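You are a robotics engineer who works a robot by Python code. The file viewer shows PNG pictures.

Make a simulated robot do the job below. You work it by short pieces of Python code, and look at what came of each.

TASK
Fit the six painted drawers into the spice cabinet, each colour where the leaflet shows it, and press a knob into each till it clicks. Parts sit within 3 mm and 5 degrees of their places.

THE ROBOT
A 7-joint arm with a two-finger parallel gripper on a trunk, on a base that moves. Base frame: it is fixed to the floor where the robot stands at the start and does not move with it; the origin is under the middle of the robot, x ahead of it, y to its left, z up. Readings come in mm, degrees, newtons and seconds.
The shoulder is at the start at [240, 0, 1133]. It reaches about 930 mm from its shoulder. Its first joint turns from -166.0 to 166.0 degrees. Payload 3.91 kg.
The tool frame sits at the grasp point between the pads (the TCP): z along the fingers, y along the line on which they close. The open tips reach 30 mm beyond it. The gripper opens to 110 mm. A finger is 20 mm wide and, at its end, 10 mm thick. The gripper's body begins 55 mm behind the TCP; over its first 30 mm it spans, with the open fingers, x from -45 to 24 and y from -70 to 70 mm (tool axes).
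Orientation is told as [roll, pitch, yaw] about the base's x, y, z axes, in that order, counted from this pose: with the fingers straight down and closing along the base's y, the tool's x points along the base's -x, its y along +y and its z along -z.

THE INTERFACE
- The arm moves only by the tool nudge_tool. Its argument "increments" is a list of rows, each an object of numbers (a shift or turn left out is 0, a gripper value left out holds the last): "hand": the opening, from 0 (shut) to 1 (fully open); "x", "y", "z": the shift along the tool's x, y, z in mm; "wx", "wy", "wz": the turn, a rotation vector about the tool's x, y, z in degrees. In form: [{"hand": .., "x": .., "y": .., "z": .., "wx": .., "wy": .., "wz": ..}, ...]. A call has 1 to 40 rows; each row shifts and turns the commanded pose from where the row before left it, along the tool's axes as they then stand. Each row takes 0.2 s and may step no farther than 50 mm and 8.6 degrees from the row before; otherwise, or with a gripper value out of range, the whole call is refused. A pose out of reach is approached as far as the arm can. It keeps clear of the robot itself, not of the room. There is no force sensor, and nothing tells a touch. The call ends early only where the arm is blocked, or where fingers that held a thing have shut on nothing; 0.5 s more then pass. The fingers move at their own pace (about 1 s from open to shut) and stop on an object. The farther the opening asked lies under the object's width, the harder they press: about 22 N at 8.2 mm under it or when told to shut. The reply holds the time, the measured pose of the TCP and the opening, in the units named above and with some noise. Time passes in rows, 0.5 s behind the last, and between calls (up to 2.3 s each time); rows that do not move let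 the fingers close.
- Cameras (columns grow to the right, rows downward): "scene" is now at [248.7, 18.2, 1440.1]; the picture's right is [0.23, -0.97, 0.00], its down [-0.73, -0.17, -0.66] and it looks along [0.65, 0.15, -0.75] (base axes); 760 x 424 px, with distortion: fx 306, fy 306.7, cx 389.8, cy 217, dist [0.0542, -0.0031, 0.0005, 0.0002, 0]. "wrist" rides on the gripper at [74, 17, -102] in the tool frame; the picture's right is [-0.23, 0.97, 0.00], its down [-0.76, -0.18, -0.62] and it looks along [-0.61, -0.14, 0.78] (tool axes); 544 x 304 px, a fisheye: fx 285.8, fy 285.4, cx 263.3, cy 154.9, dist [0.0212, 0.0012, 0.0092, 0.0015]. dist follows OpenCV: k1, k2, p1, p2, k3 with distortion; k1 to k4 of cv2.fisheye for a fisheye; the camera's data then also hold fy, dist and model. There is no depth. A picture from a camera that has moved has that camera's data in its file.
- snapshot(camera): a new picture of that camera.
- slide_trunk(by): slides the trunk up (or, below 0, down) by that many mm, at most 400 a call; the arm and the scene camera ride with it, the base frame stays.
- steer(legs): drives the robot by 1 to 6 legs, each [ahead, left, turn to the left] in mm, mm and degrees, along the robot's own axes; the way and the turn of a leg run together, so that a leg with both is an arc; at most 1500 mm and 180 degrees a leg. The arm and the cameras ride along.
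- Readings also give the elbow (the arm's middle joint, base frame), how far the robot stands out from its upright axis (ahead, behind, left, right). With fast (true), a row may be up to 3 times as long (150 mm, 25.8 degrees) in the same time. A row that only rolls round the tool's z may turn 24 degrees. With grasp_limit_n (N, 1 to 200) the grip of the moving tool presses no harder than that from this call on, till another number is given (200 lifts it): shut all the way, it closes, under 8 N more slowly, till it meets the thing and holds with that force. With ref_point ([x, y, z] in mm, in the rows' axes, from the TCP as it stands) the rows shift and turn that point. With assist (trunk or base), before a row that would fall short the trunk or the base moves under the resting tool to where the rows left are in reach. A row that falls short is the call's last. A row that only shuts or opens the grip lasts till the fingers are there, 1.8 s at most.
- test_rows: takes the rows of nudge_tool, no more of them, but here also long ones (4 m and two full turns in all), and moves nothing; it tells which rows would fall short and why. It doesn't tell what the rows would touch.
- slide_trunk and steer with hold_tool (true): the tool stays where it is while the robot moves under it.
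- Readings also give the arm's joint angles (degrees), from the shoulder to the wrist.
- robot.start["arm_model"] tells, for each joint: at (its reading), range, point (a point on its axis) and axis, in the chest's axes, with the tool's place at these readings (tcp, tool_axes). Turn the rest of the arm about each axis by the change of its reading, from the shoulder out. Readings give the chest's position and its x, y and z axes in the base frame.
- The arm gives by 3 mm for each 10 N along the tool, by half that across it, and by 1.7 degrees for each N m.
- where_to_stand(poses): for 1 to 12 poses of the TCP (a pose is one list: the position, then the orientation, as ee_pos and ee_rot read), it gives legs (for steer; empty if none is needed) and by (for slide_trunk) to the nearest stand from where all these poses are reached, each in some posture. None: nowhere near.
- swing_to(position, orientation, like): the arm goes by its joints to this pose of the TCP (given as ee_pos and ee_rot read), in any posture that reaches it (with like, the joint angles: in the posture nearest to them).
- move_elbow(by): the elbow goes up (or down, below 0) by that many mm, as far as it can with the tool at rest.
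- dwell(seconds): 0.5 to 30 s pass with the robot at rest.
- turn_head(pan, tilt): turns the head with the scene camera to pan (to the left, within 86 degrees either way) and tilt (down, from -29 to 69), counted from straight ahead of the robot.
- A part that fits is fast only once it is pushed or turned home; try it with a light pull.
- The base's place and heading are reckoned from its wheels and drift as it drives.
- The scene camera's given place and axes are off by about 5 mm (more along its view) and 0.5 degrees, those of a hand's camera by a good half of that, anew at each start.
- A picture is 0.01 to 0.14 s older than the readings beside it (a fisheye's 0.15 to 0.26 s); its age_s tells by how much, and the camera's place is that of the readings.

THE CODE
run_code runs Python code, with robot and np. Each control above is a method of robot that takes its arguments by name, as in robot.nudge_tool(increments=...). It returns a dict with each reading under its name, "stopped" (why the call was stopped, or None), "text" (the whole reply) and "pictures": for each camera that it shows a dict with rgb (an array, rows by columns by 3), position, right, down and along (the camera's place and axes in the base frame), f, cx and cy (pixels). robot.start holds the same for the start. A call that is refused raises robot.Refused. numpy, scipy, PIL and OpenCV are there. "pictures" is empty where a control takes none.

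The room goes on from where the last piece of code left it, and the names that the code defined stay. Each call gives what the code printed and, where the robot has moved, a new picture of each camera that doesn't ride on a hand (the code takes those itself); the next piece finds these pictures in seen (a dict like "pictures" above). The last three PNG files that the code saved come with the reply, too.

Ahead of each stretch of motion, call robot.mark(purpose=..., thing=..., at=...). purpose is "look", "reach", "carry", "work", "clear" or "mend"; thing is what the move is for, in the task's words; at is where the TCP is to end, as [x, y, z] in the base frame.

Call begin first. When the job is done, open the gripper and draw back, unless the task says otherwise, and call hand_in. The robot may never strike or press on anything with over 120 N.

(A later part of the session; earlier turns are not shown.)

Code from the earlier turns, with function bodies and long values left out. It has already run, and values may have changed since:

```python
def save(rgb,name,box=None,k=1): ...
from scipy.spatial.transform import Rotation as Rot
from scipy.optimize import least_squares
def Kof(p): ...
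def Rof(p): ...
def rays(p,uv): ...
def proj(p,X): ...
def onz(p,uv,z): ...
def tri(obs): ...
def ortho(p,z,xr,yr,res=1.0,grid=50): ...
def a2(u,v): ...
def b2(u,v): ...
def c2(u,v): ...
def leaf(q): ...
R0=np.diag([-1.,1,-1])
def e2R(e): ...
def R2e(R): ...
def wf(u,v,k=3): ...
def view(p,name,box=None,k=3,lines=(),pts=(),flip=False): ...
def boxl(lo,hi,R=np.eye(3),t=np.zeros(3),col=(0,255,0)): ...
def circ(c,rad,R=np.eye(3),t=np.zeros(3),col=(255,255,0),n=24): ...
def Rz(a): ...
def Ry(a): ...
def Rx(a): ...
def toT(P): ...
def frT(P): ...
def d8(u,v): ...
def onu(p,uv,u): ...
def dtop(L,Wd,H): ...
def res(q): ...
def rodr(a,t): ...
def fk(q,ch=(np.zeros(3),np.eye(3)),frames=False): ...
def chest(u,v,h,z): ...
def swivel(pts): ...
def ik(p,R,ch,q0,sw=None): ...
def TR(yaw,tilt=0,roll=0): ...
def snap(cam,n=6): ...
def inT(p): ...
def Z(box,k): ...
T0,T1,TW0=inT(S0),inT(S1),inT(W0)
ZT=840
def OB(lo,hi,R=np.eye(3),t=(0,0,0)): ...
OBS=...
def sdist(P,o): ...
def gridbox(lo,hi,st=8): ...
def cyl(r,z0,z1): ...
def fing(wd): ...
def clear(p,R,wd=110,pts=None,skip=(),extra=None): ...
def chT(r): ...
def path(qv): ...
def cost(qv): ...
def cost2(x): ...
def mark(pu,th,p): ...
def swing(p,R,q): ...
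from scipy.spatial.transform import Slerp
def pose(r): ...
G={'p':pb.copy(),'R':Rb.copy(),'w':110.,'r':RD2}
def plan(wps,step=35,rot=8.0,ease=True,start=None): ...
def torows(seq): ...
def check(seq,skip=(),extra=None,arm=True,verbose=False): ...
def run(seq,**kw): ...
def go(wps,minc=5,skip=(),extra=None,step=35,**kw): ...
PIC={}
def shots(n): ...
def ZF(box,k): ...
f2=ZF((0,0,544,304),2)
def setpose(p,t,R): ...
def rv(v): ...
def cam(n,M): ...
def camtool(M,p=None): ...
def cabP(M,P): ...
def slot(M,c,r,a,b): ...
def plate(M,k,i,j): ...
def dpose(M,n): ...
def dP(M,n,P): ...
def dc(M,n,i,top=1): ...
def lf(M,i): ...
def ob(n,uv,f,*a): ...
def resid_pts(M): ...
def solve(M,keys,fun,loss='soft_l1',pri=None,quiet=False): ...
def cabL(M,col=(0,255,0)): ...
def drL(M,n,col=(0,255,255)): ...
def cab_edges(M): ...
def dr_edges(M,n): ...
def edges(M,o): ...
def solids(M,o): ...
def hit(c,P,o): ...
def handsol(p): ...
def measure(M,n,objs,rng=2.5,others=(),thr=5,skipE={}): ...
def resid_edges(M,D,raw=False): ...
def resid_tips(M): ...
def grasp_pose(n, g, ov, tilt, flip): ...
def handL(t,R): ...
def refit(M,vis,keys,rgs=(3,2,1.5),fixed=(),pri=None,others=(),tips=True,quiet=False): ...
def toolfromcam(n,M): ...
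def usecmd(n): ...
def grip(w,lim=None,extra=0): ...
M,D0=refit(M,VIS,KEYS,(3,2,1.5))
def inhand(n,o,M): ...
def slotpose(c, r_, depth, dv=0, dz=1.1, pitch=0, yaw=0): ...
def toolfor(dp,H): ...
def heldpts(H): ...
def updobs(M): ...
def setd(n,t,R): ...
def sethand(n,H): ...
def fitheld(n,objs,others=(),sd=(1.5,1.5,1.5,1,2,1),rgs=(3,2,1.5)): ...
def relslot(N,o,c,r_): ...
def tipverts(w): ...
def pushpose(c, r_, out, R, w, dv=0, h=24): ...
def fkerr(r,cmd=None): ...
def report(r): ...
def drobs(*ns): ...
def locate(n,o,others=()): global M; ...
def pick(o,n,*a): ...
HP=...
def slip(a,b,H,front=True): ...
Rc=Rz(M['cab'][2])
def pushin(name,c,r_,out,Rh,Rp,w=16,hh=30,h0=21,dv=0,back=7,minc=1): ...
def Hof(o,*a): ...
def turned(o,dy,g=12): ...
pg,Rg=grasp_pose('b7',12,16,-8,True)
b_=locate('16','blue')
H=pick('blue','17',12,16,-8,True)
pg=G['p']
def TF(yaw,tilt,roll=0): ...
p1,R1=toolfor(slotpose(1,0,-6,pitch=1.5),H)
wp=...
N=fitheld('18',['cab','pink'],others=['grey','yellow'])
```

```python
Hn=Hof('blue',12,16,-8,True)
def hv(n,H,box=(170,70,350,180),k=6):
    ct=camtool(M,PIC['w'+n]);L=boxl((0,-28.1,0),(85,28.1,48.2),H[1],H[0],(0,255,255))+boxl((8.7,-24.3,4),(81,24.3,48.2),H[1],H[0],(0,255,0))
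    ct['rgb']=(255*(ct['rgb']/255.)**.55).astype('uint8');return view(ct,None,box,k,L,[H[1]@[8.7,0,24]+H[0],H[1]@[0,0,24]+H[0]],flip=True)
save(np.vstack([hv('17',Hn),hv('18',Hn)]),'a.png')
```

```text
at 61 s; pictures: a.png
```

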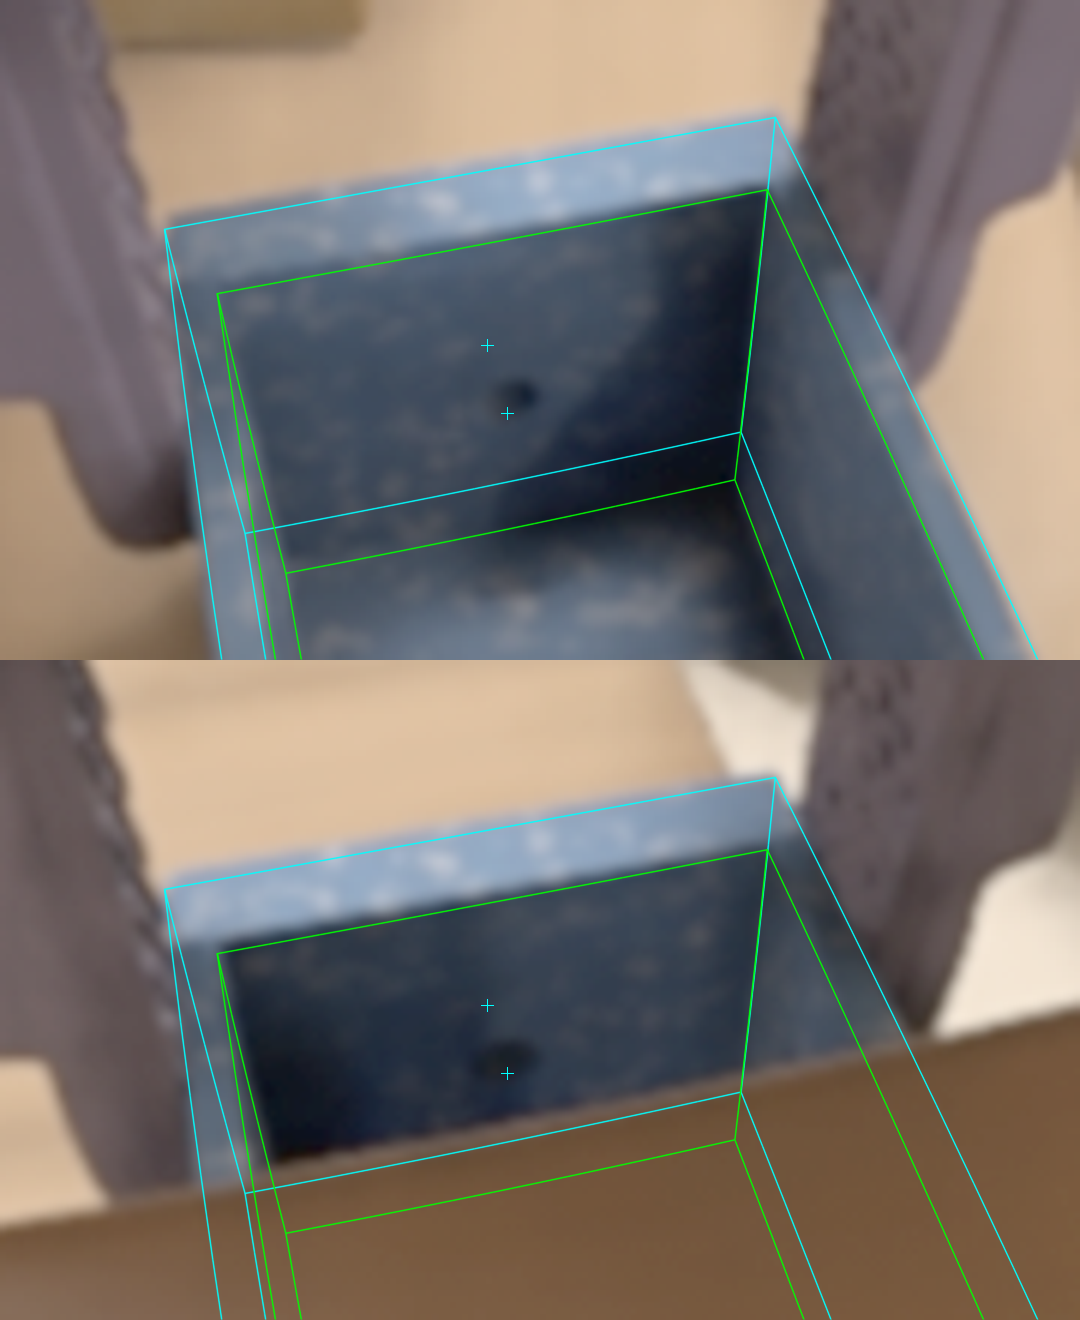

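```python
H=(np.array([-8.4,-.3,63.5]),Slerp([0,1],Rot.from_matrix([H[1],Hn[1]]))(.35).as_matrix())
p1,R1=toolfor(slotpose(1,0,-6,dv=-.1,dz=.8,pitch=1.5),H)
go([(p1,R1)],minc=4,extra=heldpts(H),step=18);shots('19');usecmd('w19');sethand('h',H)
N=fitheld('19',['cab'],others=['grey','yellow'],sd=(1,1,1,.3,.3,.4));relslot(N,'h',1,0)
view(cam('s19',M),'b.png',(230,110,390,270),6,drL(M,'h')+[(lf(M,0),lf(M,3)),(lf(M,2),lf(M,3))]);
```

```text
5 rows; clearance [((4.7, 4), ('held', 'cab')), ((7.8, 3), ('wr', 'leaf')), ((15.4, 2), ('bump', 'leaf')), ((15.6, 3), ('cam', 'cab')), ((15.6, 3), ('cam', 'lid'))] q [  22.   93.  -89.   99.  103.  -93. -105.]
stopped None | p [ 708.2 -179.4  954.8] err [ 0.6 -0.5 -0.8] [-0.24  0.02  0.14] fk [-0.67  0.3   0.98] [-0.26 -0.09  0.07] w 56.2 q [  22.   93.  -89.   99.  102.  -93. -105.] elbow [ 624. -519. 1155.] cz 1133.7
dh [ 1.49 -0.71  1.14 -0.23 -0.3  -0.21] tool vis-cmd [ 0.77 -0.37  0.23] [-0.15  0.13  0.01] inhand [-7.7  -0.1  62.51] [('w19', 'h', 31), ('w19', 'cab', 8), ('s19', 'h', 15), ('s19', 'cab', 35)]
h back [-4.44 -1.17  2.38] front [-89.42  -0.85   4.16] rpy [-0.23  1.2  -0.21]
at 63 s; pictures: scene, b.png
```

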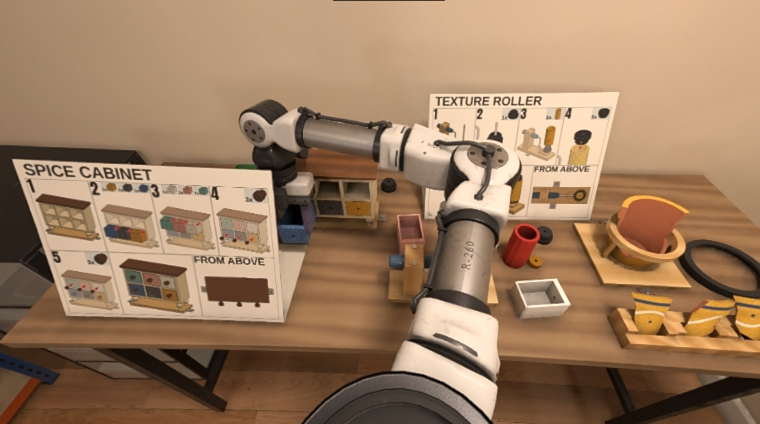

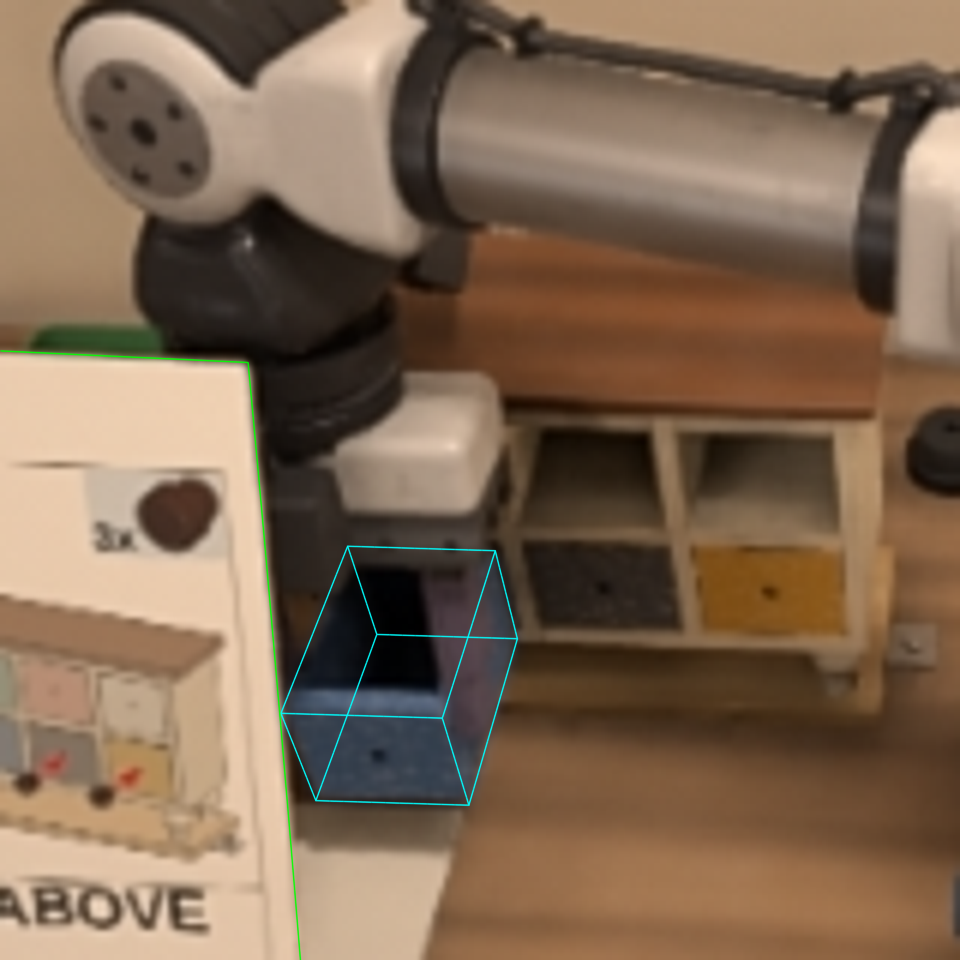

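```python
go([(*toolfor(slotpose(1,0,-3.5,dv=.4,dz=.6,pitch=.7),H),None,3),toolfor(slotpose(1,0,5,dv=.4,dz=.6,pitch=0),H)],minc=None,step=4);shots('20');usecmd('w20')
save(np.vstack([hv('19',H),hv('20',H)]),'a.png')
```

```text
stopped None | p [ 716.4 -179.3  954.4] err [-0.4 -1.2  0.8] [ 0.08 -0.27 -0.  ] fk [-0.99 -0.22  0.36] [-0.14 -0.22  0.06] w 56.2 q [  22.   93.  -89.   98.  101.  -92. -105.] elbow [ 623. -519. 1152.] cz 1133.7
at 64 s; pictures: scene, a.png
```

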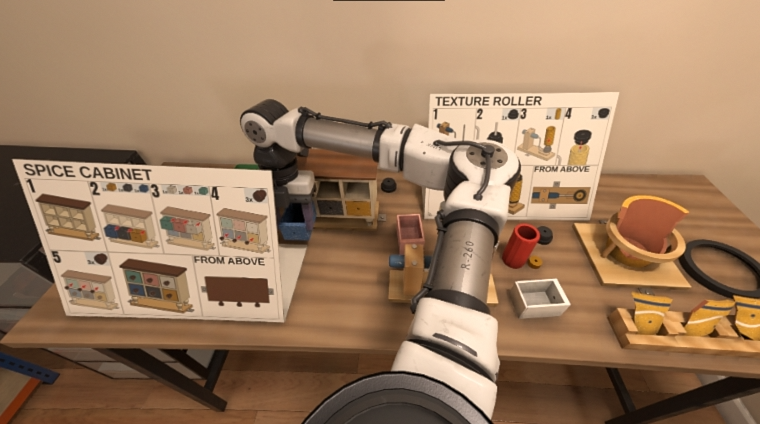

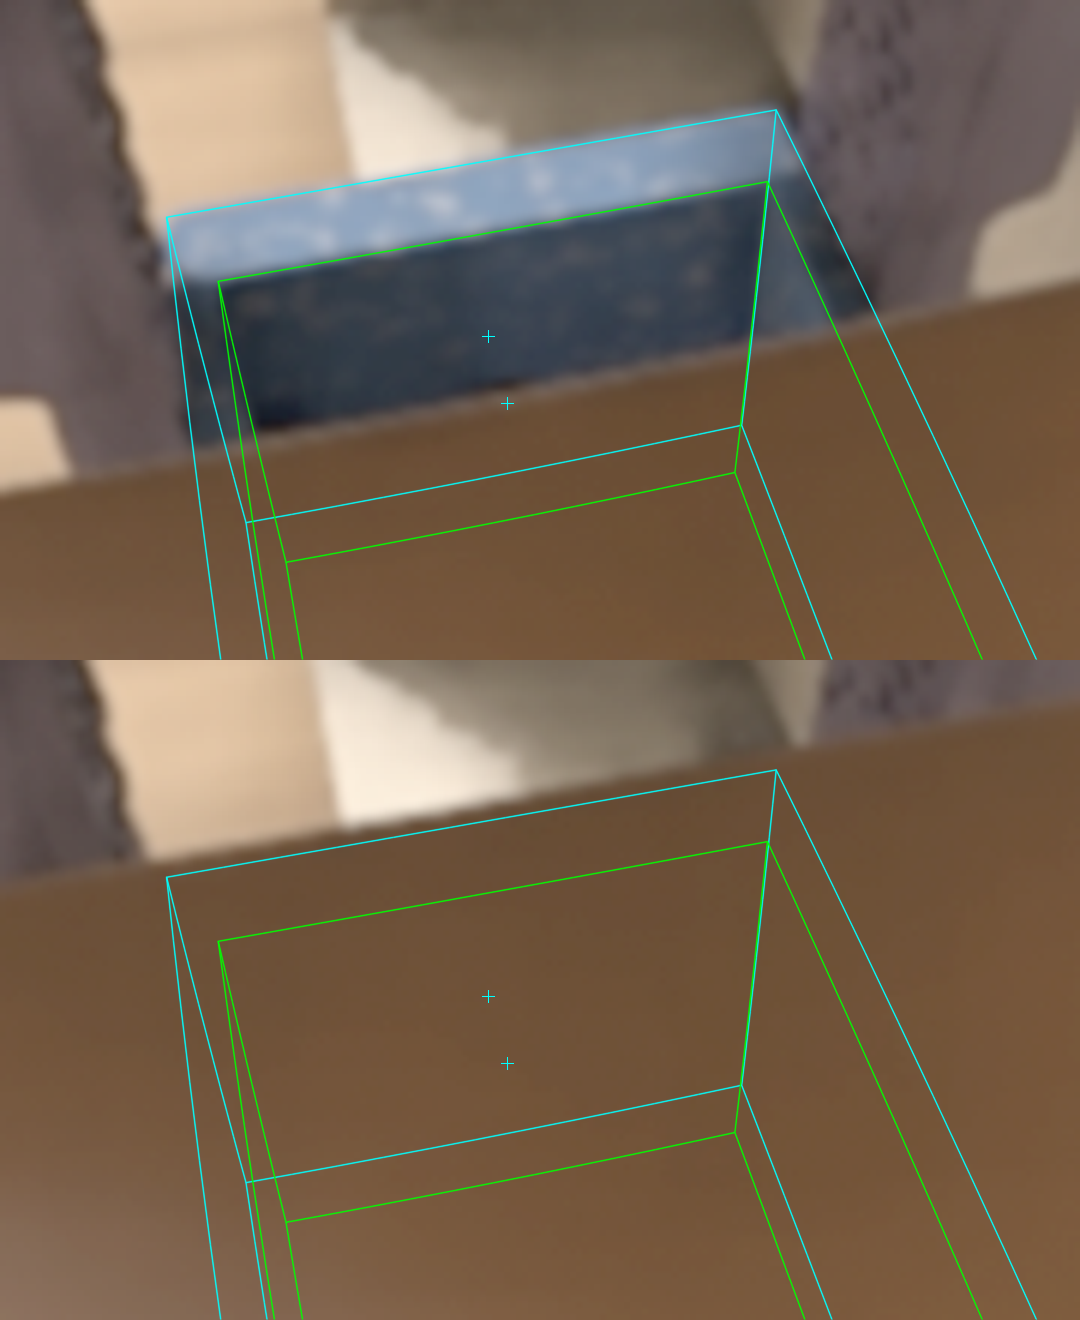

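```python
def scenefit(n,o='h'):
    m0=M[o].copy();N,D=refit(M,{'s'+n:[o,'cab']},[o,'es'+n],(4,3,2),tips=False,pri={o:(m0,np.array([3,3,.3,.3,2,.5]))},quiet=True);print('scene shift',N[o]-m0);return N
sethand('h',H);scenefit('20');view(cam('s20',M),'b.png',(260,180,340,260),8,drL(M,'h'))
st=(*toolfor(slotpose(1,0,36,dv=.2,dz=1.6,pitch=-2.5),H),68);print(clear(*st)[:2])
def pushsearch(st,c,r_,out,w,cands):
    res_=[]
    for a in cands:
        Rp=Rc@TF(*a);cl=min(clear(*pushpose(c,r_,o_,Rp,w),w,skip=[('fing','cab')])[0] for o_ in(out+7,-2));res_.append((np.degrees(Rot.from_matrix(Rp@st[1].T).magnitude()).round(),a,cl))
    return res_
R_=pushsearch(st,1,0,49,14,[(y,t,r_) for y in(-15,0,15) for t in(15,22,30,38) for r_ in(15,22,30,38)])
for x in sorted(R_):
    if x[2][0]>5: print(x)
```

```text
scene shift [ 1.92 -0.5   0.01 -0.1  -0.82  0.28]
[(1.7, 'body', 'lid'), (5.2, 'body', 'cab')]
at 64 s; pictures: b.png
```

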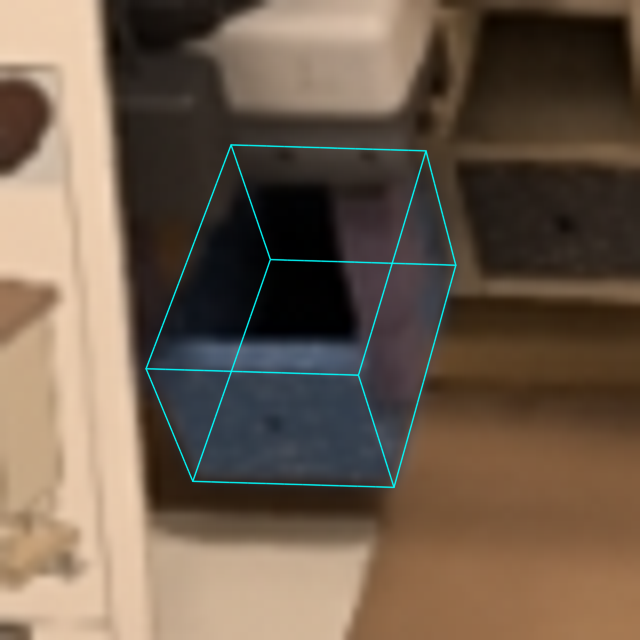

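```python
NEAR=['leaf','cab','lid','strut','post','table']
def fastclear(p,R,w,skipf=True,obs=None):
    A=np.r_[np.concatenate(list(HP.values()))[::2]]@R.T+p;F=fing(w)[::2]@R.T+p;wj=(p-R[:,2]*205)[None]
    return min(min(sdist(A,OBS[n]).min(),sdist(wj,OBS[n])[0]-52,99 if (n=='cab' and skipf) else sdist(F,OBS[n]).min()+(5 if n=='lid' else 0)) for n in (obs or NEAR))
out=[]
for a in [(y,t,r_) for y in(-30,-15,0,15,30) for t in(10,20,30,40,50,60) for r_ in(10,20,30,40,50,60)]:
    Rp=Rc@TF(*a);cl=min(fastclear(*pushpose(1,0,o_,Rp,14,dv=-6,h=26),14) for o_ in(55,-1));out.append((np.degrees(Rot.from_matrix(Rp@st[1].T).magnitude()).round(),a,round(cl,1)))
for x in sorted(out):
    if x[2]>0: print(x)
```

```text
(np.float64(32.0), (0, 20, 20), np.float64(0.1))
(np.float64(34.0), (-15, 20, 20), np.float64(2.1))
(np.float64(39.0), (0, 20, 30), np.float64(2.2))
(np.float64(44.0), (15, 20, 30), np.float64(2.3))
(np.float64(46.0), (-15, 30, 30), np.float64(1.0))
(np.float64(50.0), (-30, 30, 30), np.float64(0.1))
(np.float64(53.0), (30, 30, 20), np.float64(1.2))
(np.float64(58.0), (-15, 40, 40), np.float64(0.5))
(np.float64(58.0), (15, 30, 40), np.float64(0.9))
(np.float64(59.0), (30, 30, 30), np.float64(6.8))
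(np.float64(60.0), (0, 40, 40), np.float64(0.1))
(np.float64(61.0), (30, 40, 20), np.float64(1.2))
(np.float64(64.0), (-30, 40, 50), np.float64(1.5))
(np.float64(64.0), (-15, 40, 50), np.float64(7.6))
(np.float64(67.0), (0, 40, 50), np.float64(6.3))
(np.float64(67.0), (30, 40, 30), np.float64(9.6))
(np.float64(69.0), (30, 50, 20), np.float64(1.5))
(np.float64(70.0), (-30, 40, 60), np.float64(11.1))
(np.float64(71.0), (-15, 40, 60), np.float64(13.6))
(np.float64(72.0), (15, 40, 50), np.float64(4.5))
(np.float64(73.0), (0, 50, 50), np.float64(2.0))
(np.float64(74.0), (0, 40, 60), np.float64(9.8))
(np.float64(75.0), (30, 50, 30), np.float64(7.7))
(np.float64(76.0), (-15, 50, 60), np.float64(4.8))
(np.float64(78.0), (30, 60, 20), np.float64(1.5))
(np.float64(79.0), (15, 50, 50), np.float64(0.8))
(np.float64(80.0), (0, 50, 60), np.float64(7.2))
(np.float64(82.0), (-15, 60, 60), np.float64(0.8))
(np.float64(83.0), (30, 60, 30), np.float64(6.2))
(np.float64(86.0), (15, 50, 60), np.float64(8.5))
(np.float64(87.0), (0, 60, 60), np.float64(0.1))
(np.float64(87.0), (15, 60, 50), np.float64(0.7))
(np.float64(89.0), (30, 60, 40), np.float64(8.3))
(np.float64(93.0), (15, 60, 60), np.float64(0.3))
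(np.float64(95.0), (30, 60, 50), np.float64(7.4))
at 64 s; pictures: none, as the robot has not moved
```

```python
from scipy.optimize import minimize
def optpush(c,r_,outs,a0,w=14,want=7,hmax=34,F=TF):
    n=len(outs)
    def f(x):
        X=x.reshape(n,5);cl=np.array([fastclear(*pushpose(c,r_,o_,Rc@F(*a[:3]),w,a[3],a[4]),w) for o_,a in zip(outs,X)])
        return np.r_[4*np.maximum(0,want-cl),.3*np.diff(np.r_[[a0],X[:,:3]],axis=0).ravel(),.3*X[:,3],.15*(X[:,4]-24),2*np.diff(X[:,3:],axis=0).ravel()]
    o=least_squares(f,np.tile(np.r_[a0,0,28],n).astype(float)+.1,bounds=(np.tile([-1,-30,-5,-8,20],n),np.tile([1,60,60,8,hmax],n)),diff_step=None,max_nfev=60);X=o.x.reshape(n,5)
    for o_,a in zip(outs,X): print(o_,a,clear(*pushpose(c,r_,o_,Rc@F(*a[:3]),w,a[3],a[4]),w,skip=[('fing','cab')])[:3])
    return X
X=optpush(1,0,[55,40,25,10,-1],[0,-5.5,0])
```

```text
55 [ 0.11 -4.56  2.04 -0.32 28.79] [(5.7, 'wr', 'leaf'), (16.0, 'cam', 'cab'), (16.0, 'cam', 'lid')]
40 [ 0.19  0.07  3.09 -0.32 29.28] [(6.8, 'wr', 'leaf'), (14.6, 'wj', 'leaf'), (23.2, 'body', 'lid')]
25 [ 0.26  4.64  4.16 -0.33 29.81] [(6.9, 'wr', 'leaf'), (12.2, 'wj', 'leaf'), (15.2, 'body', 'lid')]
10 [ 0.34 10.05  6.31 -0.34 30.52] [(6.1, 'wr', 'leaf'), (8.1, 'wj', 'leaf'), (8.3, 'body', 'lid')]
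-1 [ 0.05 13.74  7.63 -0.34 30.61] [(2.8, 'body', 'lid'), (4.4, 'wj', 'leaf'), (5.9, 'wr', 'leaf')]
at 64 s; pictures: none, as the robot has not moved
```

```python
go([toolfor(slotpose(1,0,35,dv=.2,dz=1.5,pitch=-2.5),H)],minc=2,step=11)
def PP(c,r_,o_,t,ro,h,w=14): return pushpose(c,r_,o_,Rc@TF(0,t,ro),w,0,h)
wp=[(*PP(1,0,58,-6,0,29),68,14),(*PP(1,0,58,-6,0,29),68)]
if abs(fkerr(G['r'])[0][0])<2:
    mark('work','blue drawer',PP(1,0,0,13.7,6,31)[0])
    grip(68);go(wp[:1],minc=2);grip(14);shots('21');usecmd('w21')
    setd('h',*slotpose(1,0,35,dz=2.2,pitch=-3.6));scenefit('21');view(cam('s21',M),'b.png',(240,160,340,260),8,drL(M,'h'))
```

```text
4 rows; clearance [((2.7, 3), ('body', 'lid')), ((6.2, 3), ('body', 'cab')), ((14.7, 3), ('fing', 'lid')), ((17.0, 0), ('cam', 'cab')), ((17.0, 0), ('cam', 'lid'))] q [  21.   93.  -90.   94.   98.  -92. -108.]
stopped None | p [ 742.7 -177.9  951.6] err [-1.5 -0.2  0.1] [0.18 0.24 0.09] fk [-0.51 -0.25  0.28] [0.15 0.2  0.08] w 56.2 q [  21.   94.  -90.   94.   99.  -91. -109.] elbow [ 628. -510. 1154.] cz 1134.5
stopped None | p [ 743.2 -178.   951.8] err [-1.  -0.4  0.3] [0.18 0.14 0.19] fk [-0.18  0.    0.92] [0.22 0.07 0.09] w 68.0 q [  21.   94.  -90.   94.   99.  -91. -109.] elbow [ 628. -510. 1154.] cz 1134.5
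4 rows; clearance [((7.3, 0), ('body', 'lid')), ((7.3, 3), ('wr', 'leaf')), ((10.6, 0), ('body', 'cab')), ((11.9, 3), ('cam', 'cab')), ((11.9, 3), ('cam', 'lid'))] q [  22.   93.  -90.  100.   99.  -90. -104.]
stopped None | p [ 715.2 -177.8  944. ] err [ 0.7  0.6 -1.2] [0.2  0.01 0.07] fk [-0.29 -0.67  0.55] [ 0.28 -0.05  0.14] w 68.0 q [  23.   93.  -90.  100.   98.  -91. -104.] elbow [ 625. -523. 1151.] cz 1134.5
stopped None | p [ 715.1 -177.8  944.2] err [ 0.6  0.7 -1. ] [0.2  0.01 0.07] fk [-0.71 -0.94  0.6 ] [0.2  0.07 0.05] w 14.3 q [  23.   93.  -90.  100.   98.  -91. -104.] elbow [ 625. -523. 1151.] cz 1134.5
scene shift [ 0.47  0.81  0.01 -0.02 -0.26  0.06]
at 68 s; pictures: scene, b.png
```

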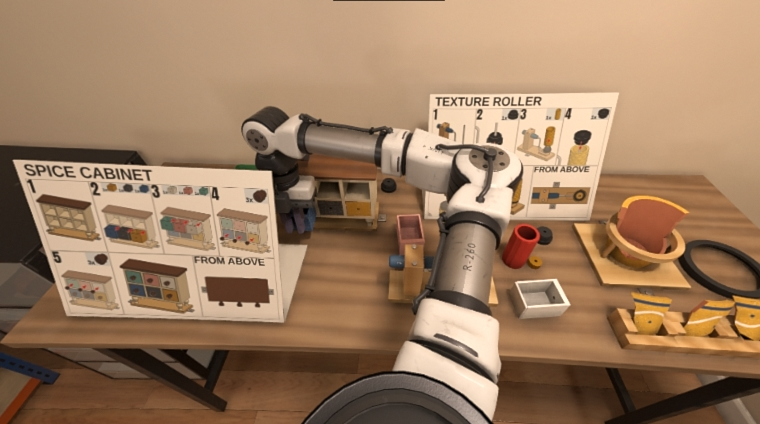

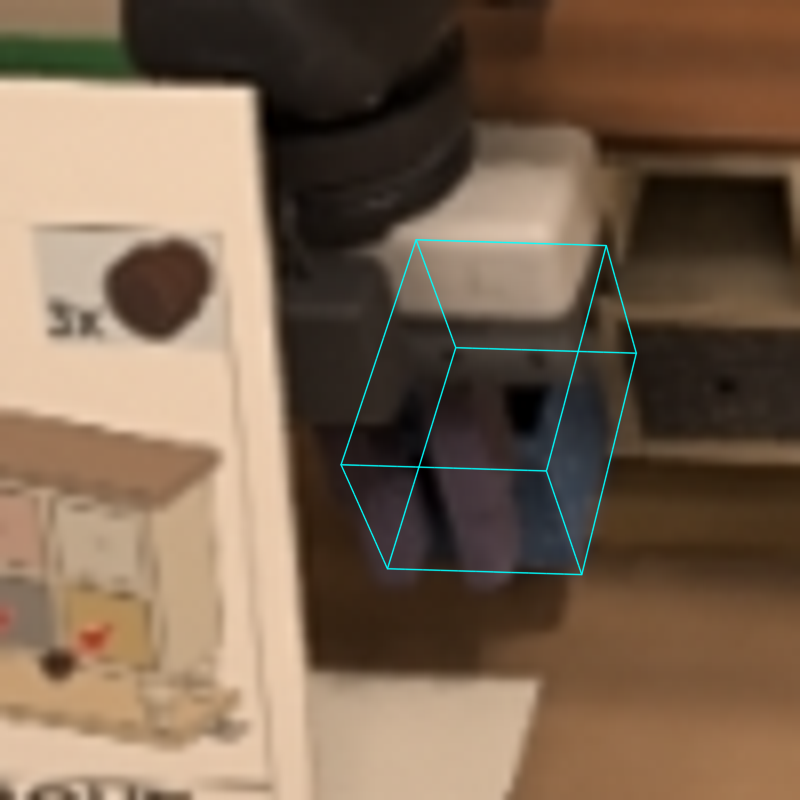

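```python
go([(*PP(1,0,50,-3,1,28.5),None,6),PP(1,0,40,0,2,30.5),PP(1,0,25,4.6,4,30.7),PP(1,0,10,10,6,31),PP(1,0,3,12.6,7,31)],minc=2,step=9)
e0=fkerr(G['r'])[0]
if abs(e0[0])<2: go([PP(1,0,-2.3,13.8,7,31)],minc=None,step=3);print('gave',fkerr(G['r'])[0]-e0)
```

```text
7 rows; clearance [((2.7, 6), ('fing', 'cab')), ((5.1, 6), ('body', 'lid')), ((5.2, 6), ('wj', 'leaf')), ((5.3, 6), ('fore', 'leaf')), ((5.5, 5), ('wr', 'leaf'))] q [  28.   93.  -90.  107.   81.  -80. -101.]
stopped None | p [ 760.8 -180.1  948.7] err [ 0.1  0.5 -0.5] [ 0.03  0.1  -0.04] fk [ 0.02  0.57 -0.78] [-0.    0.1   0.06] w 14.3 q [  28.   94.  -90.  106.   83.  -79. -100.] elbow [ 614. -549. 1155.] cz 1131.1
stopped None | p [ 763.5 -180.6  948.7] err [-1.9 -0.1 -0.2] [0.09 0.49 0.23] fk [-1.29  0.7  -0.71] [-0.    0.33  0.2 ] w 14.3 q [  28.   94.  -91.  106.   82.  -78. -100.] elbow [ 613. -552. 1160.] cz 1132.8
gave [-1.32  0.13  0.07]
at 71 s; pictures: scene
```

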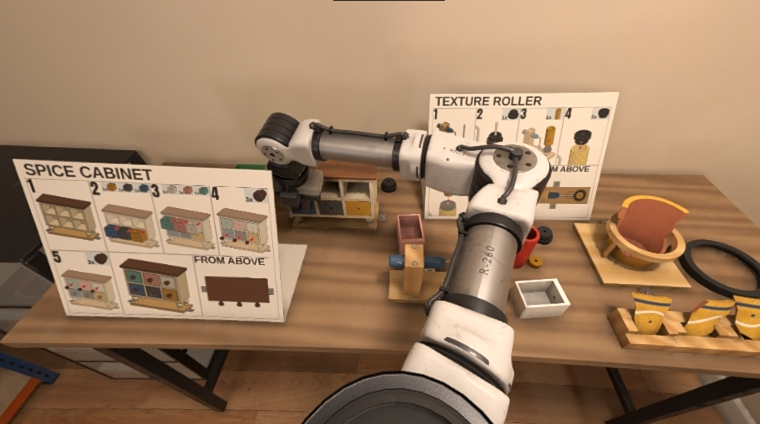

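```python
setd('blue',*slotpose(1,0,85,dz=0));c1=cam('s1',M)
print(tri([(T1,c2(1236,172)),(c1,(633,293))]),tri([(T1,c2(1303,150)),(c1,(672,297))]),onz(c1,[(608,320),(620,346),(573,225),(602,286)],840))
OBS['slats']=OB((520,-1250,ZT),(625,-820,945));drobs('pink','white')
pg,Rg=grasp_pose('white',11,20,12,False);print(pg)
mark('reach','white drawer',pg)
go([(G['p']+[-9,-8,3],Rc@TF(0,11,7),None,10),((745,-290,965),TF(-3,8,5),20),((735,-470,1000),TF(-35,0),50),((712,-620,1010),TR(112,5),76),((640,-715,985),TR(100,10)),(pg+[0,0,36],Rg,76)],skip=[('fing','cab')],minc=2);shots('22');usecmd('w22')
w_=locate('22','white');view(cam('w22',M),'a.png',k=2,lines=drL({**M,'white':w_},'white'),flip=True);view(cam('s22',M),'b.png',(260,135,400,255),7);check(plan([(pg,Rg)]))
```

```text
(array([ 587.96, -820.17,  938.25]), [array([-0.5, -0.5]), array([0.4, 1.2])]) (array([ 578.37, -875.  ,  942.24]), [array([-1.5, -1.7]), array([1.2, 3.9])]) [[ 585.25 -826.34  840.  ]
 [ 536.11 -826.86  840.  ]
 [ 832.83 -842.83  840.  ]
 [ 661.24 -845.14  840.  ]]
[ 614.67 -728.8   896.39]
20 rows; clearance [((4.5, 0), ('body', 'lid')), ((6.3, 17), ('fing', 'red')), ((6.4, 0), ('wj', 'leaf')), ((6.5, 0), ('fore', 'leaf')), ((6.7, 0), ('wr', 'leaf'))] q [ 99.  93. -93. 105. 105. -87. -93.]
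stopped None | p [ 614.8 -728.1  931.9] err [ 0.2  0.7 -0.5] [-0.08 -0.11  0.16] fk [ 0.28  1.3  -0.44] [-0.04 -0.19  0.13] w 76.0 q [ 99.  90. -90. 106. 102. -90. -92.] elbow [ 259. -777. 1134.] cz 1133.1
white [ 613.03 -735.06   98.62] [-2.36 -1.56 -0.1 ] 137 0.4164743174596212
3 rows; clearance [((8.5, 1), ('cam', 'toy')), ((10.0, 1), ('fing', 'white')), ((19.8, 2), ('body', 'red')), ((21.0, 2), ('cam', 'slats')), ((21.8, 0), ('fing', 'red'))] q [ 99.  87. -93. 105.  99. -88. -92.]
at 75 s; pictures: scene, a.png, b.png
```

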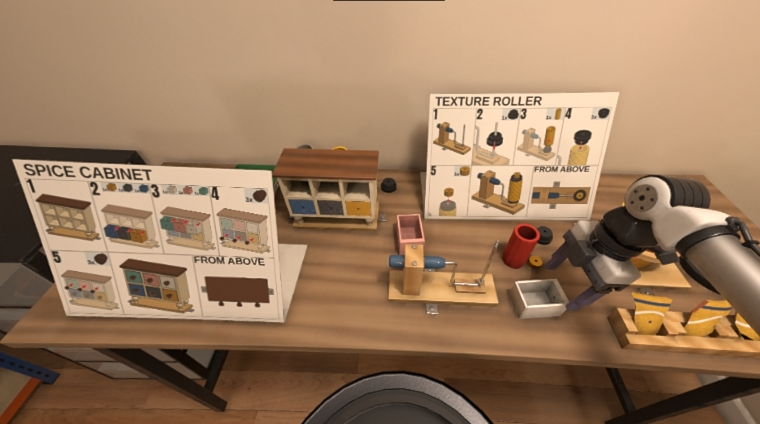

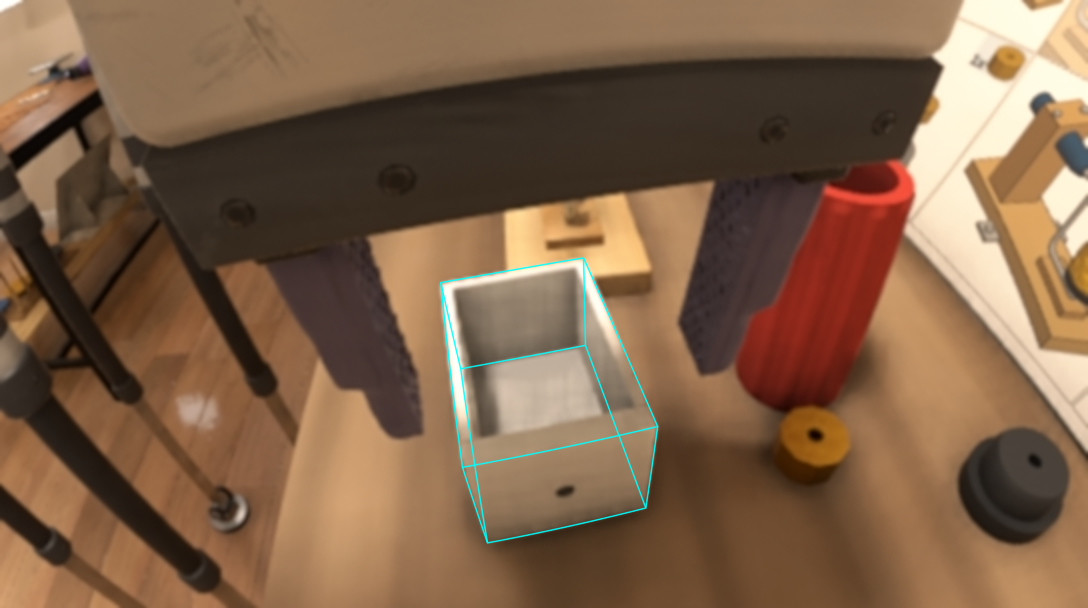

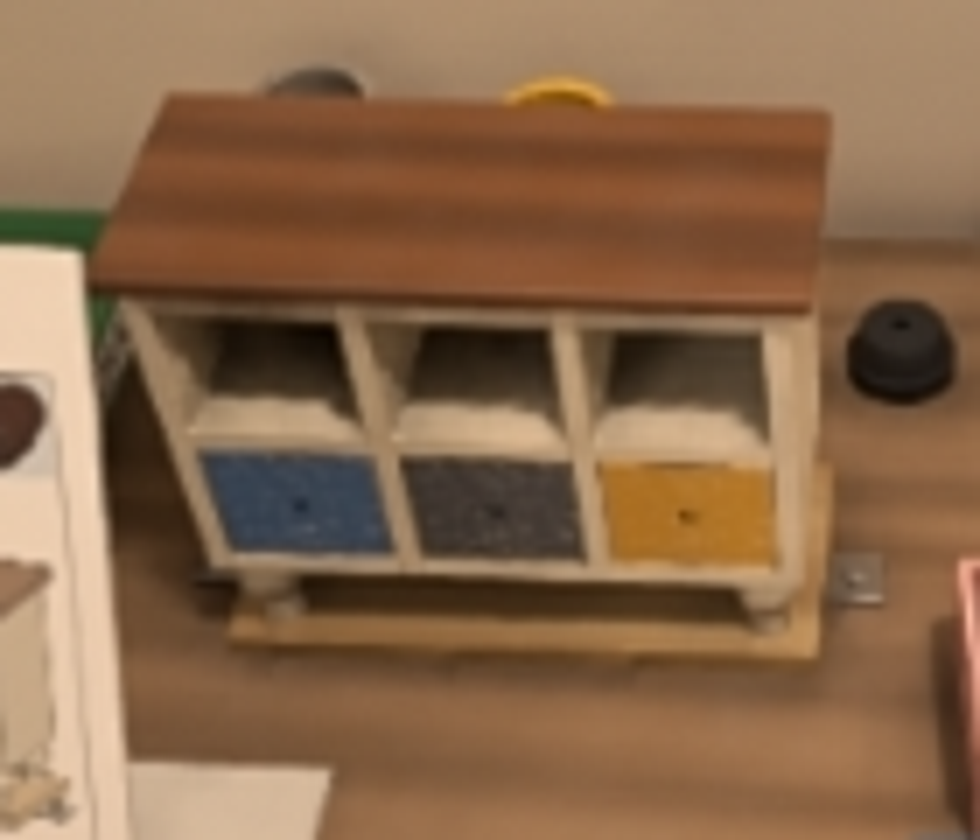

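```python
M['white']=w_;OBS['toy']=OB((655,-1050,ZT),(835,-845,1010))
H=pick('white','23',11,20,12,False);drobs('pink');pg=G['p']
p1,R1=toolfor(slotpose(-1,1,-5),H);print(p1)
mark('carry','white drawer',toolfor(slotpose(-1,1,56),H)[0])
go([(pg+[2,0,60],None),((645,-705,1030),TR(80,12)),((702,-600,1050),TR(55,12)),((698,-430,1042),TR(20,12)),(p1+[-8,-25,6],TR(4,12)),(p1,R1,None,12)],minc=4,extra=heldpts(H),skip=[('held','table')]);shots('24');usecmd('w24');sethand('h',H)
N=fitheld('24',['cab'],others=['yellow','grey','blue'],sd=(1,1,1,.4,.4,.5));relslot(N,'h',-1,1);slip('23','24',H)
view(cam('w24',N),'a.png',k=2.5,lines=drL(N,'h')+cabL(N),flip=True);
```

```text
3 rows; clearance [((7.4, 2), ('fing', 'white')), ((21.0, 2), ('cam', 'slats')), ((22.4, 0), ('fing', 'red')), ((22.4, 2), ('body', 'red')), ((25.0, 2), ('fing', 'table'))] q [ 99.  87. -93. 105.  99. -88. -93.]
stopped None | p [ 613.6 -730.7  896.5] err [ 1.3 -0.4  0.1] [-0.08 -0.11  0.16] fk [ 1.02 -0.04 -0.44] [-0.09 -0.17  0.19] w 76.0 q [ 99.  87. -93. 105.  98. -88. -93.] elbow [ 253. -778. 1112.] cz 1133.1
stopped None | p [ 613.8 -730.8  897. ] err [ 1.5 -0.4  0.6] [-0.1  -0.02  0.18] fk [ 1.13 -0.79 -0.02] [-0.19 -0.16  0.13] w 56.1 q [ 99.  87. -93. 105.  98. -88. -93.] elbow [ 259. -782. 1116.] cz 1135.8
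white [ 613.21 -733.77   98.85] [0.18 1.29 0.23] 58 0.3665203001031829
in hand [15.24 -0.02 55.79] [16.63 -0.   55.34] [-0.   -0.05  0.14]
[ 696.34 -310.36 1007.83]
19 rows; clearance [((4.9, 18), ('held', 'cab')), ((8.5, 14), ('held', 'lid')), ((22.3, 3), ('held', 'red')), ((25.2, 4), ('held', 'rod')), ((27.4, 0), ('cam', 'toy'))] q [ 47.  95. -80. 125.  88. -92.  77.]
stopped None | p [ 696.2 -310.3 1007.2] err [-0.2  0.  -0.6] [ 0.11 -0.45  0.05] fk [ 0.49 -0.23 -0.87] [ 0.09 -0.37  0.04] w 56.1 q [ 48. 107. -86. 125.  94. -80.  76.] elbow [ 534. -649. 1241.] cz 1132.4
dh [-0.11  0.31 -0.44 -0.02  0.2   0.01] tool vis-cmd [-0.48  0.42  0.08] [ 0.1  -0.09  0.22] inhand [15.08 -0.23 56.36] [('w24', 'h', 61), ('w24', 'cab', 95), ('s24', 'h', 8), ('s24', 'cab', 27)]
h back [-5.02  0.33  0.36] front [-90.02   0.32   0.66] rpy [-0.02  0.2   0.01]
slip px [-0.18 -0.03] 0.85
at 82 s; pictures: scene, a.png
```

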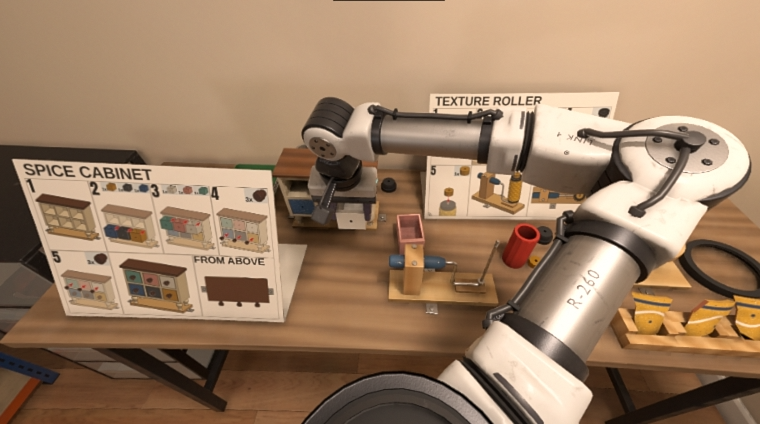

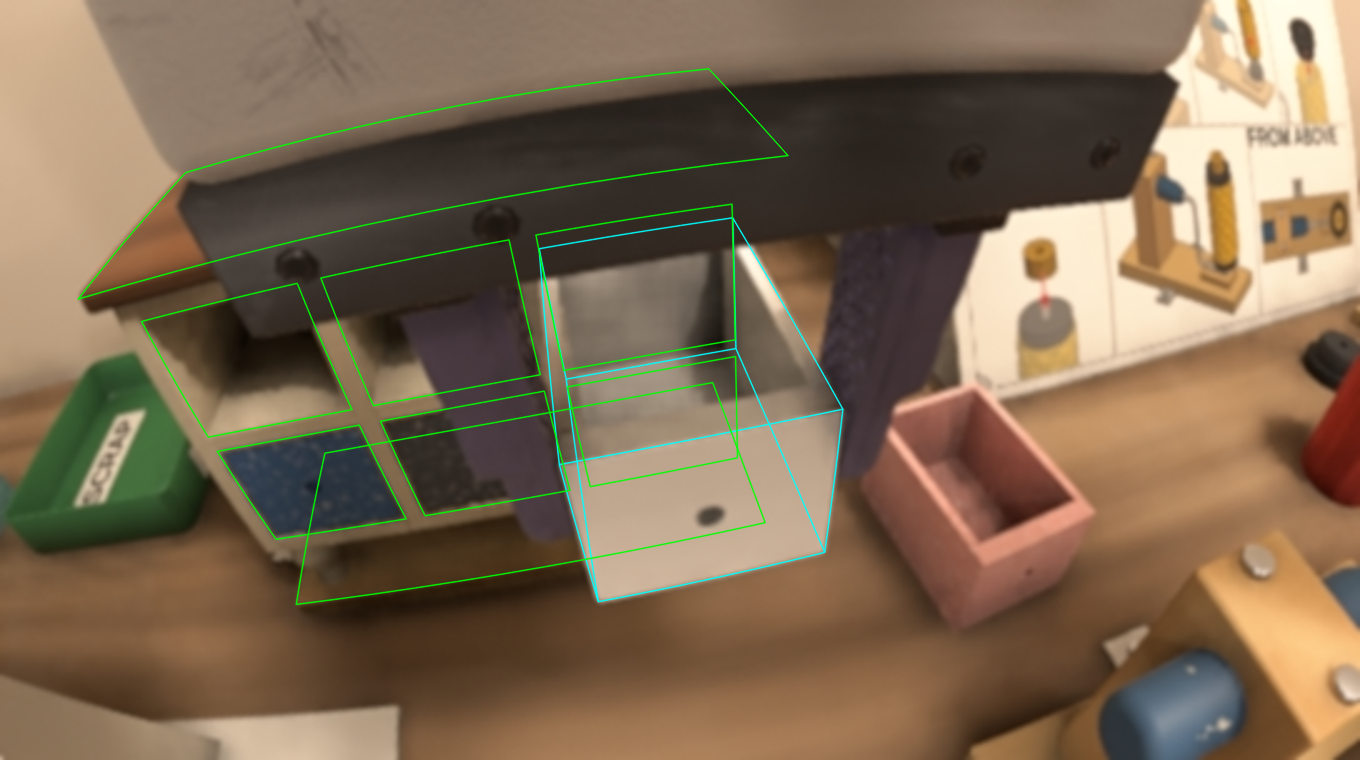

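```python
def enter(c,r_,H,a,b,depth=56,**k):
    e0=fkerr(G['r'])[0];go([toolfor(slotpose(c,r_,5,**k),H)],minc=None,step=4);shots(b);usecmd('w'+b)
    if slip(a,b,H)>.8 or fkerr(G['r'])[0][0]-e0[0]<-2: raise RuntimeError('entry')
    go([toolfor(slotpose(c,r_,depth,dz=.8),H)],minc=3,step=15)
def pushtop(name,c,out,Rp,w=14):
    mark('work',name,pushpose(c,1,0,Rp,w)[0]);grip(68)
    go([(*pushpose(c,1,out+6,Rp,w,h=27),68,16),(*pushpose(c,1,out+6,Rp,w,h=25),w,.5),(*pushpose(c,1,out+3,Rp,w,h=25),w,3),(*pushpose(c,1,3,Rp,w,h=25),w,12),(*pushpose(c,1,-2.5,Rp,w,h=25),w,3)],skip=[('fing','cab')],minc=-2)
enter(-1,1,H,'24','25',dv=-.2,dz=1.4)
pushtop('white drawer',-1,29,Rc@TR(0,18));shots('26');usecmd('w26');setd('white',*slotpose(-1,1,85,dz=0));view(cam('w26',M),'a.png',k=2,lines=cabL(M),flip=True);
```

```text
stopped None | p [ 706.3 -311.4 1008.1] err [-0.  -1.1 -0. ] [ 0.11 -0.45  0.05] fk [ 0.52 -0.95 -0.79] [ 0.16 -0.35 -0.  ] w 56.1 q [ 48. 107. -87. 123.  94. -80.  75.] elbow [ 536. -650. 1238.] cz 1132.3
slip px [0.01 0.  ] 1.0
5 rows; clearance [((9.5, 4), ('fing', 'cab')), ((9.7, 4), ('fing', 'lid')), ((52.7, 4), ('body', 'lid')), ((52.7, 4), ('bump', 'lid')), ((53.5, 4), ('body', 'cab'))] q [ 44. 106. -89. 113.  94. -80.  69.]
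stopped None | p [ 757.4 -309.8 1007.6] err [ 0.1 -0.9  0.1] [ 0.2  -0.15  0.07] fk [ 0.37 -0.75 -0.6 ] [ 0.1  -0.09  0.05] w 56.1 q [ 44. 106. -89. 113.  94. -80.  69.] elbow [ 554. -636. 1230.] cz 1132.3
stopped None | p [ 757.3 -309.8 1007.7] err [-0.  -0.9  0.2] [ 0.2  -0.15  0.07] fk [ 0.28 -0.73 -0.44] [ 0.1  -0.1   0.05] w 68.2 q [ 44. 106. -89. 113.  94. -80.  69.] elbow [ 554. -636. 1230.] cz 1132.4
13 rows; clearance [((2.6, 12), ('fing', 'lid')), ((44.6, 12), ('body', 'lid')), ((45.0, 12), ('bump', 'lid')), ((45.8, 12), ('body', 'cab')), ((45.8, 12), ('bump', 'cab'))] q [ 45. 105. -90. 116.  86. -78.  72.]
stopped None | p [ 765.3 -308.9 1000.3] err [-1.6 -0.2  0.8] [ 0.18  0.3  -0.05] fk [-2.12  0.11  0.44] [ 0.18  0.27 -0.04] w 14.0 q [ 45. 106. -90. 116.  87. -77.  72.] elbow [ 551. -638. 1228.] cz 1131.8
at 89 s; pictures: scene, a.png
```

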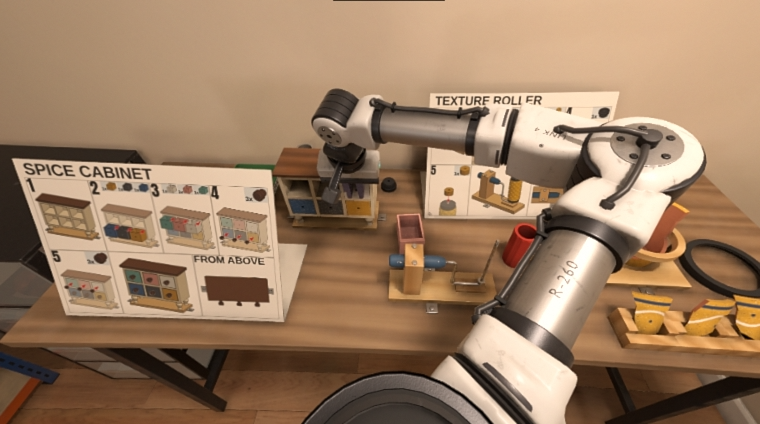

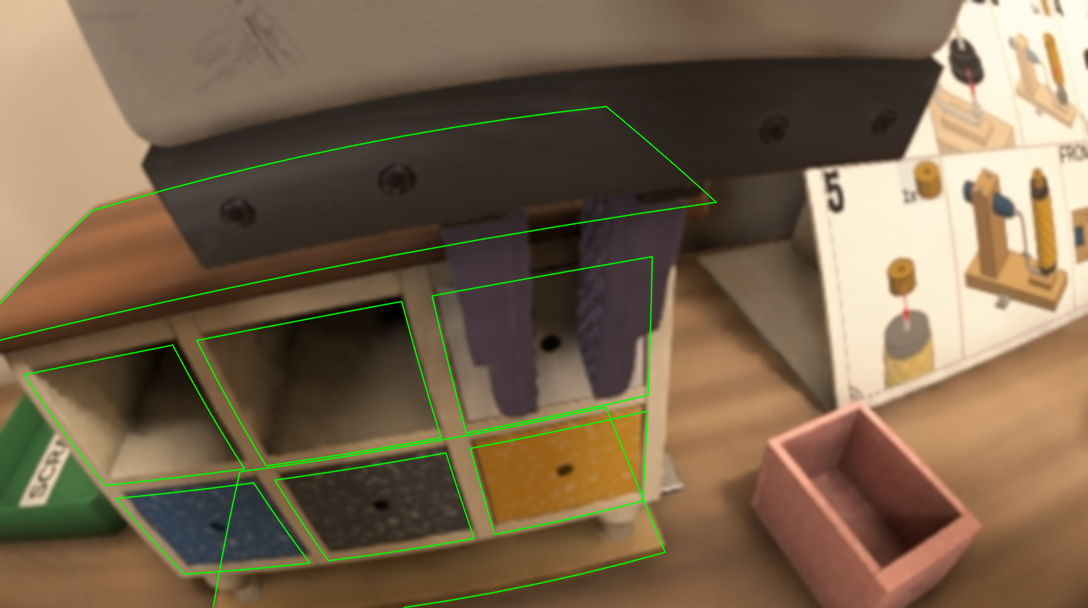

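```python
pg,Rg=grasp_pose('pink',18,18,-5,False);H=Hof('pink',18,18,-5,False);print(clear(*toolfor(slotpose(0,1,-6),H),56)[:2],clear(*toolfor(slotpose(0,1,47),H),56)[:2])
mark('reach','pink drawer',pg)
go([(G['p']+[-18,-12,2],None,20,20),((738,-415,965),TR(6,-2),72),(pg+[0,0,34],Rg,76)],skip=[('fing','cab')],minc=2);shots('27');usecmd('w27')
k_=locate('27','pink');view(cam('w27',M),'a.png',k=2,lines=drL({**M,'pink':k_},'pink'),flip=True);check(plan([(pg,Rg)]))
```

```text
[(6.9, 'body', 'leaf'), (33.8, 'fing', 'leaf')] [(1.6, 'fing', 'lid'), (5.0, 'fing', 'cab')]
7 rows; clearance [((10.8, 0), ('fing', 'lid')), ((18.2, 6), ('fing', 'pink')), ((25.6, 4), ('body', 'lid')), ((28.4, 3), ('bump', 'lid')), ((29.5, 4), ('body', 'cab'))] q [ 56. 101. -97. 109. 102. -83.  44.]
stopped None | p [ 736.8 -435.8  933.4] err [-0.1 -1.   0.5] [ 0.13 -0.18  0.34] fk [-0.94 -0.38  1.36] [ 0.23 -0.2   0.36] w 76.1 q [ 56.  99. -96. 109. 100. -85.  44.] elbow [ 508. -695. 1186.] cz 1132.8
pink [ 716.53 -437.88    7.77] [ 0.08 -0.37  0.22] 99 0.34204887193108424
2 rows; clearance [((10.0, 0), ('fing', 'pink')), ((26.3, 1), ('cam', 'post')), ((28.2, 1), ('fing', 'table')), ((29.0, 0), ('body', 'lid')), ((37.0, 0), ('body', 'cab'))] q [ 55.  97. -99. 109.  97. -83.  44.]
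at 90 s; pictures: scene, a.png
```

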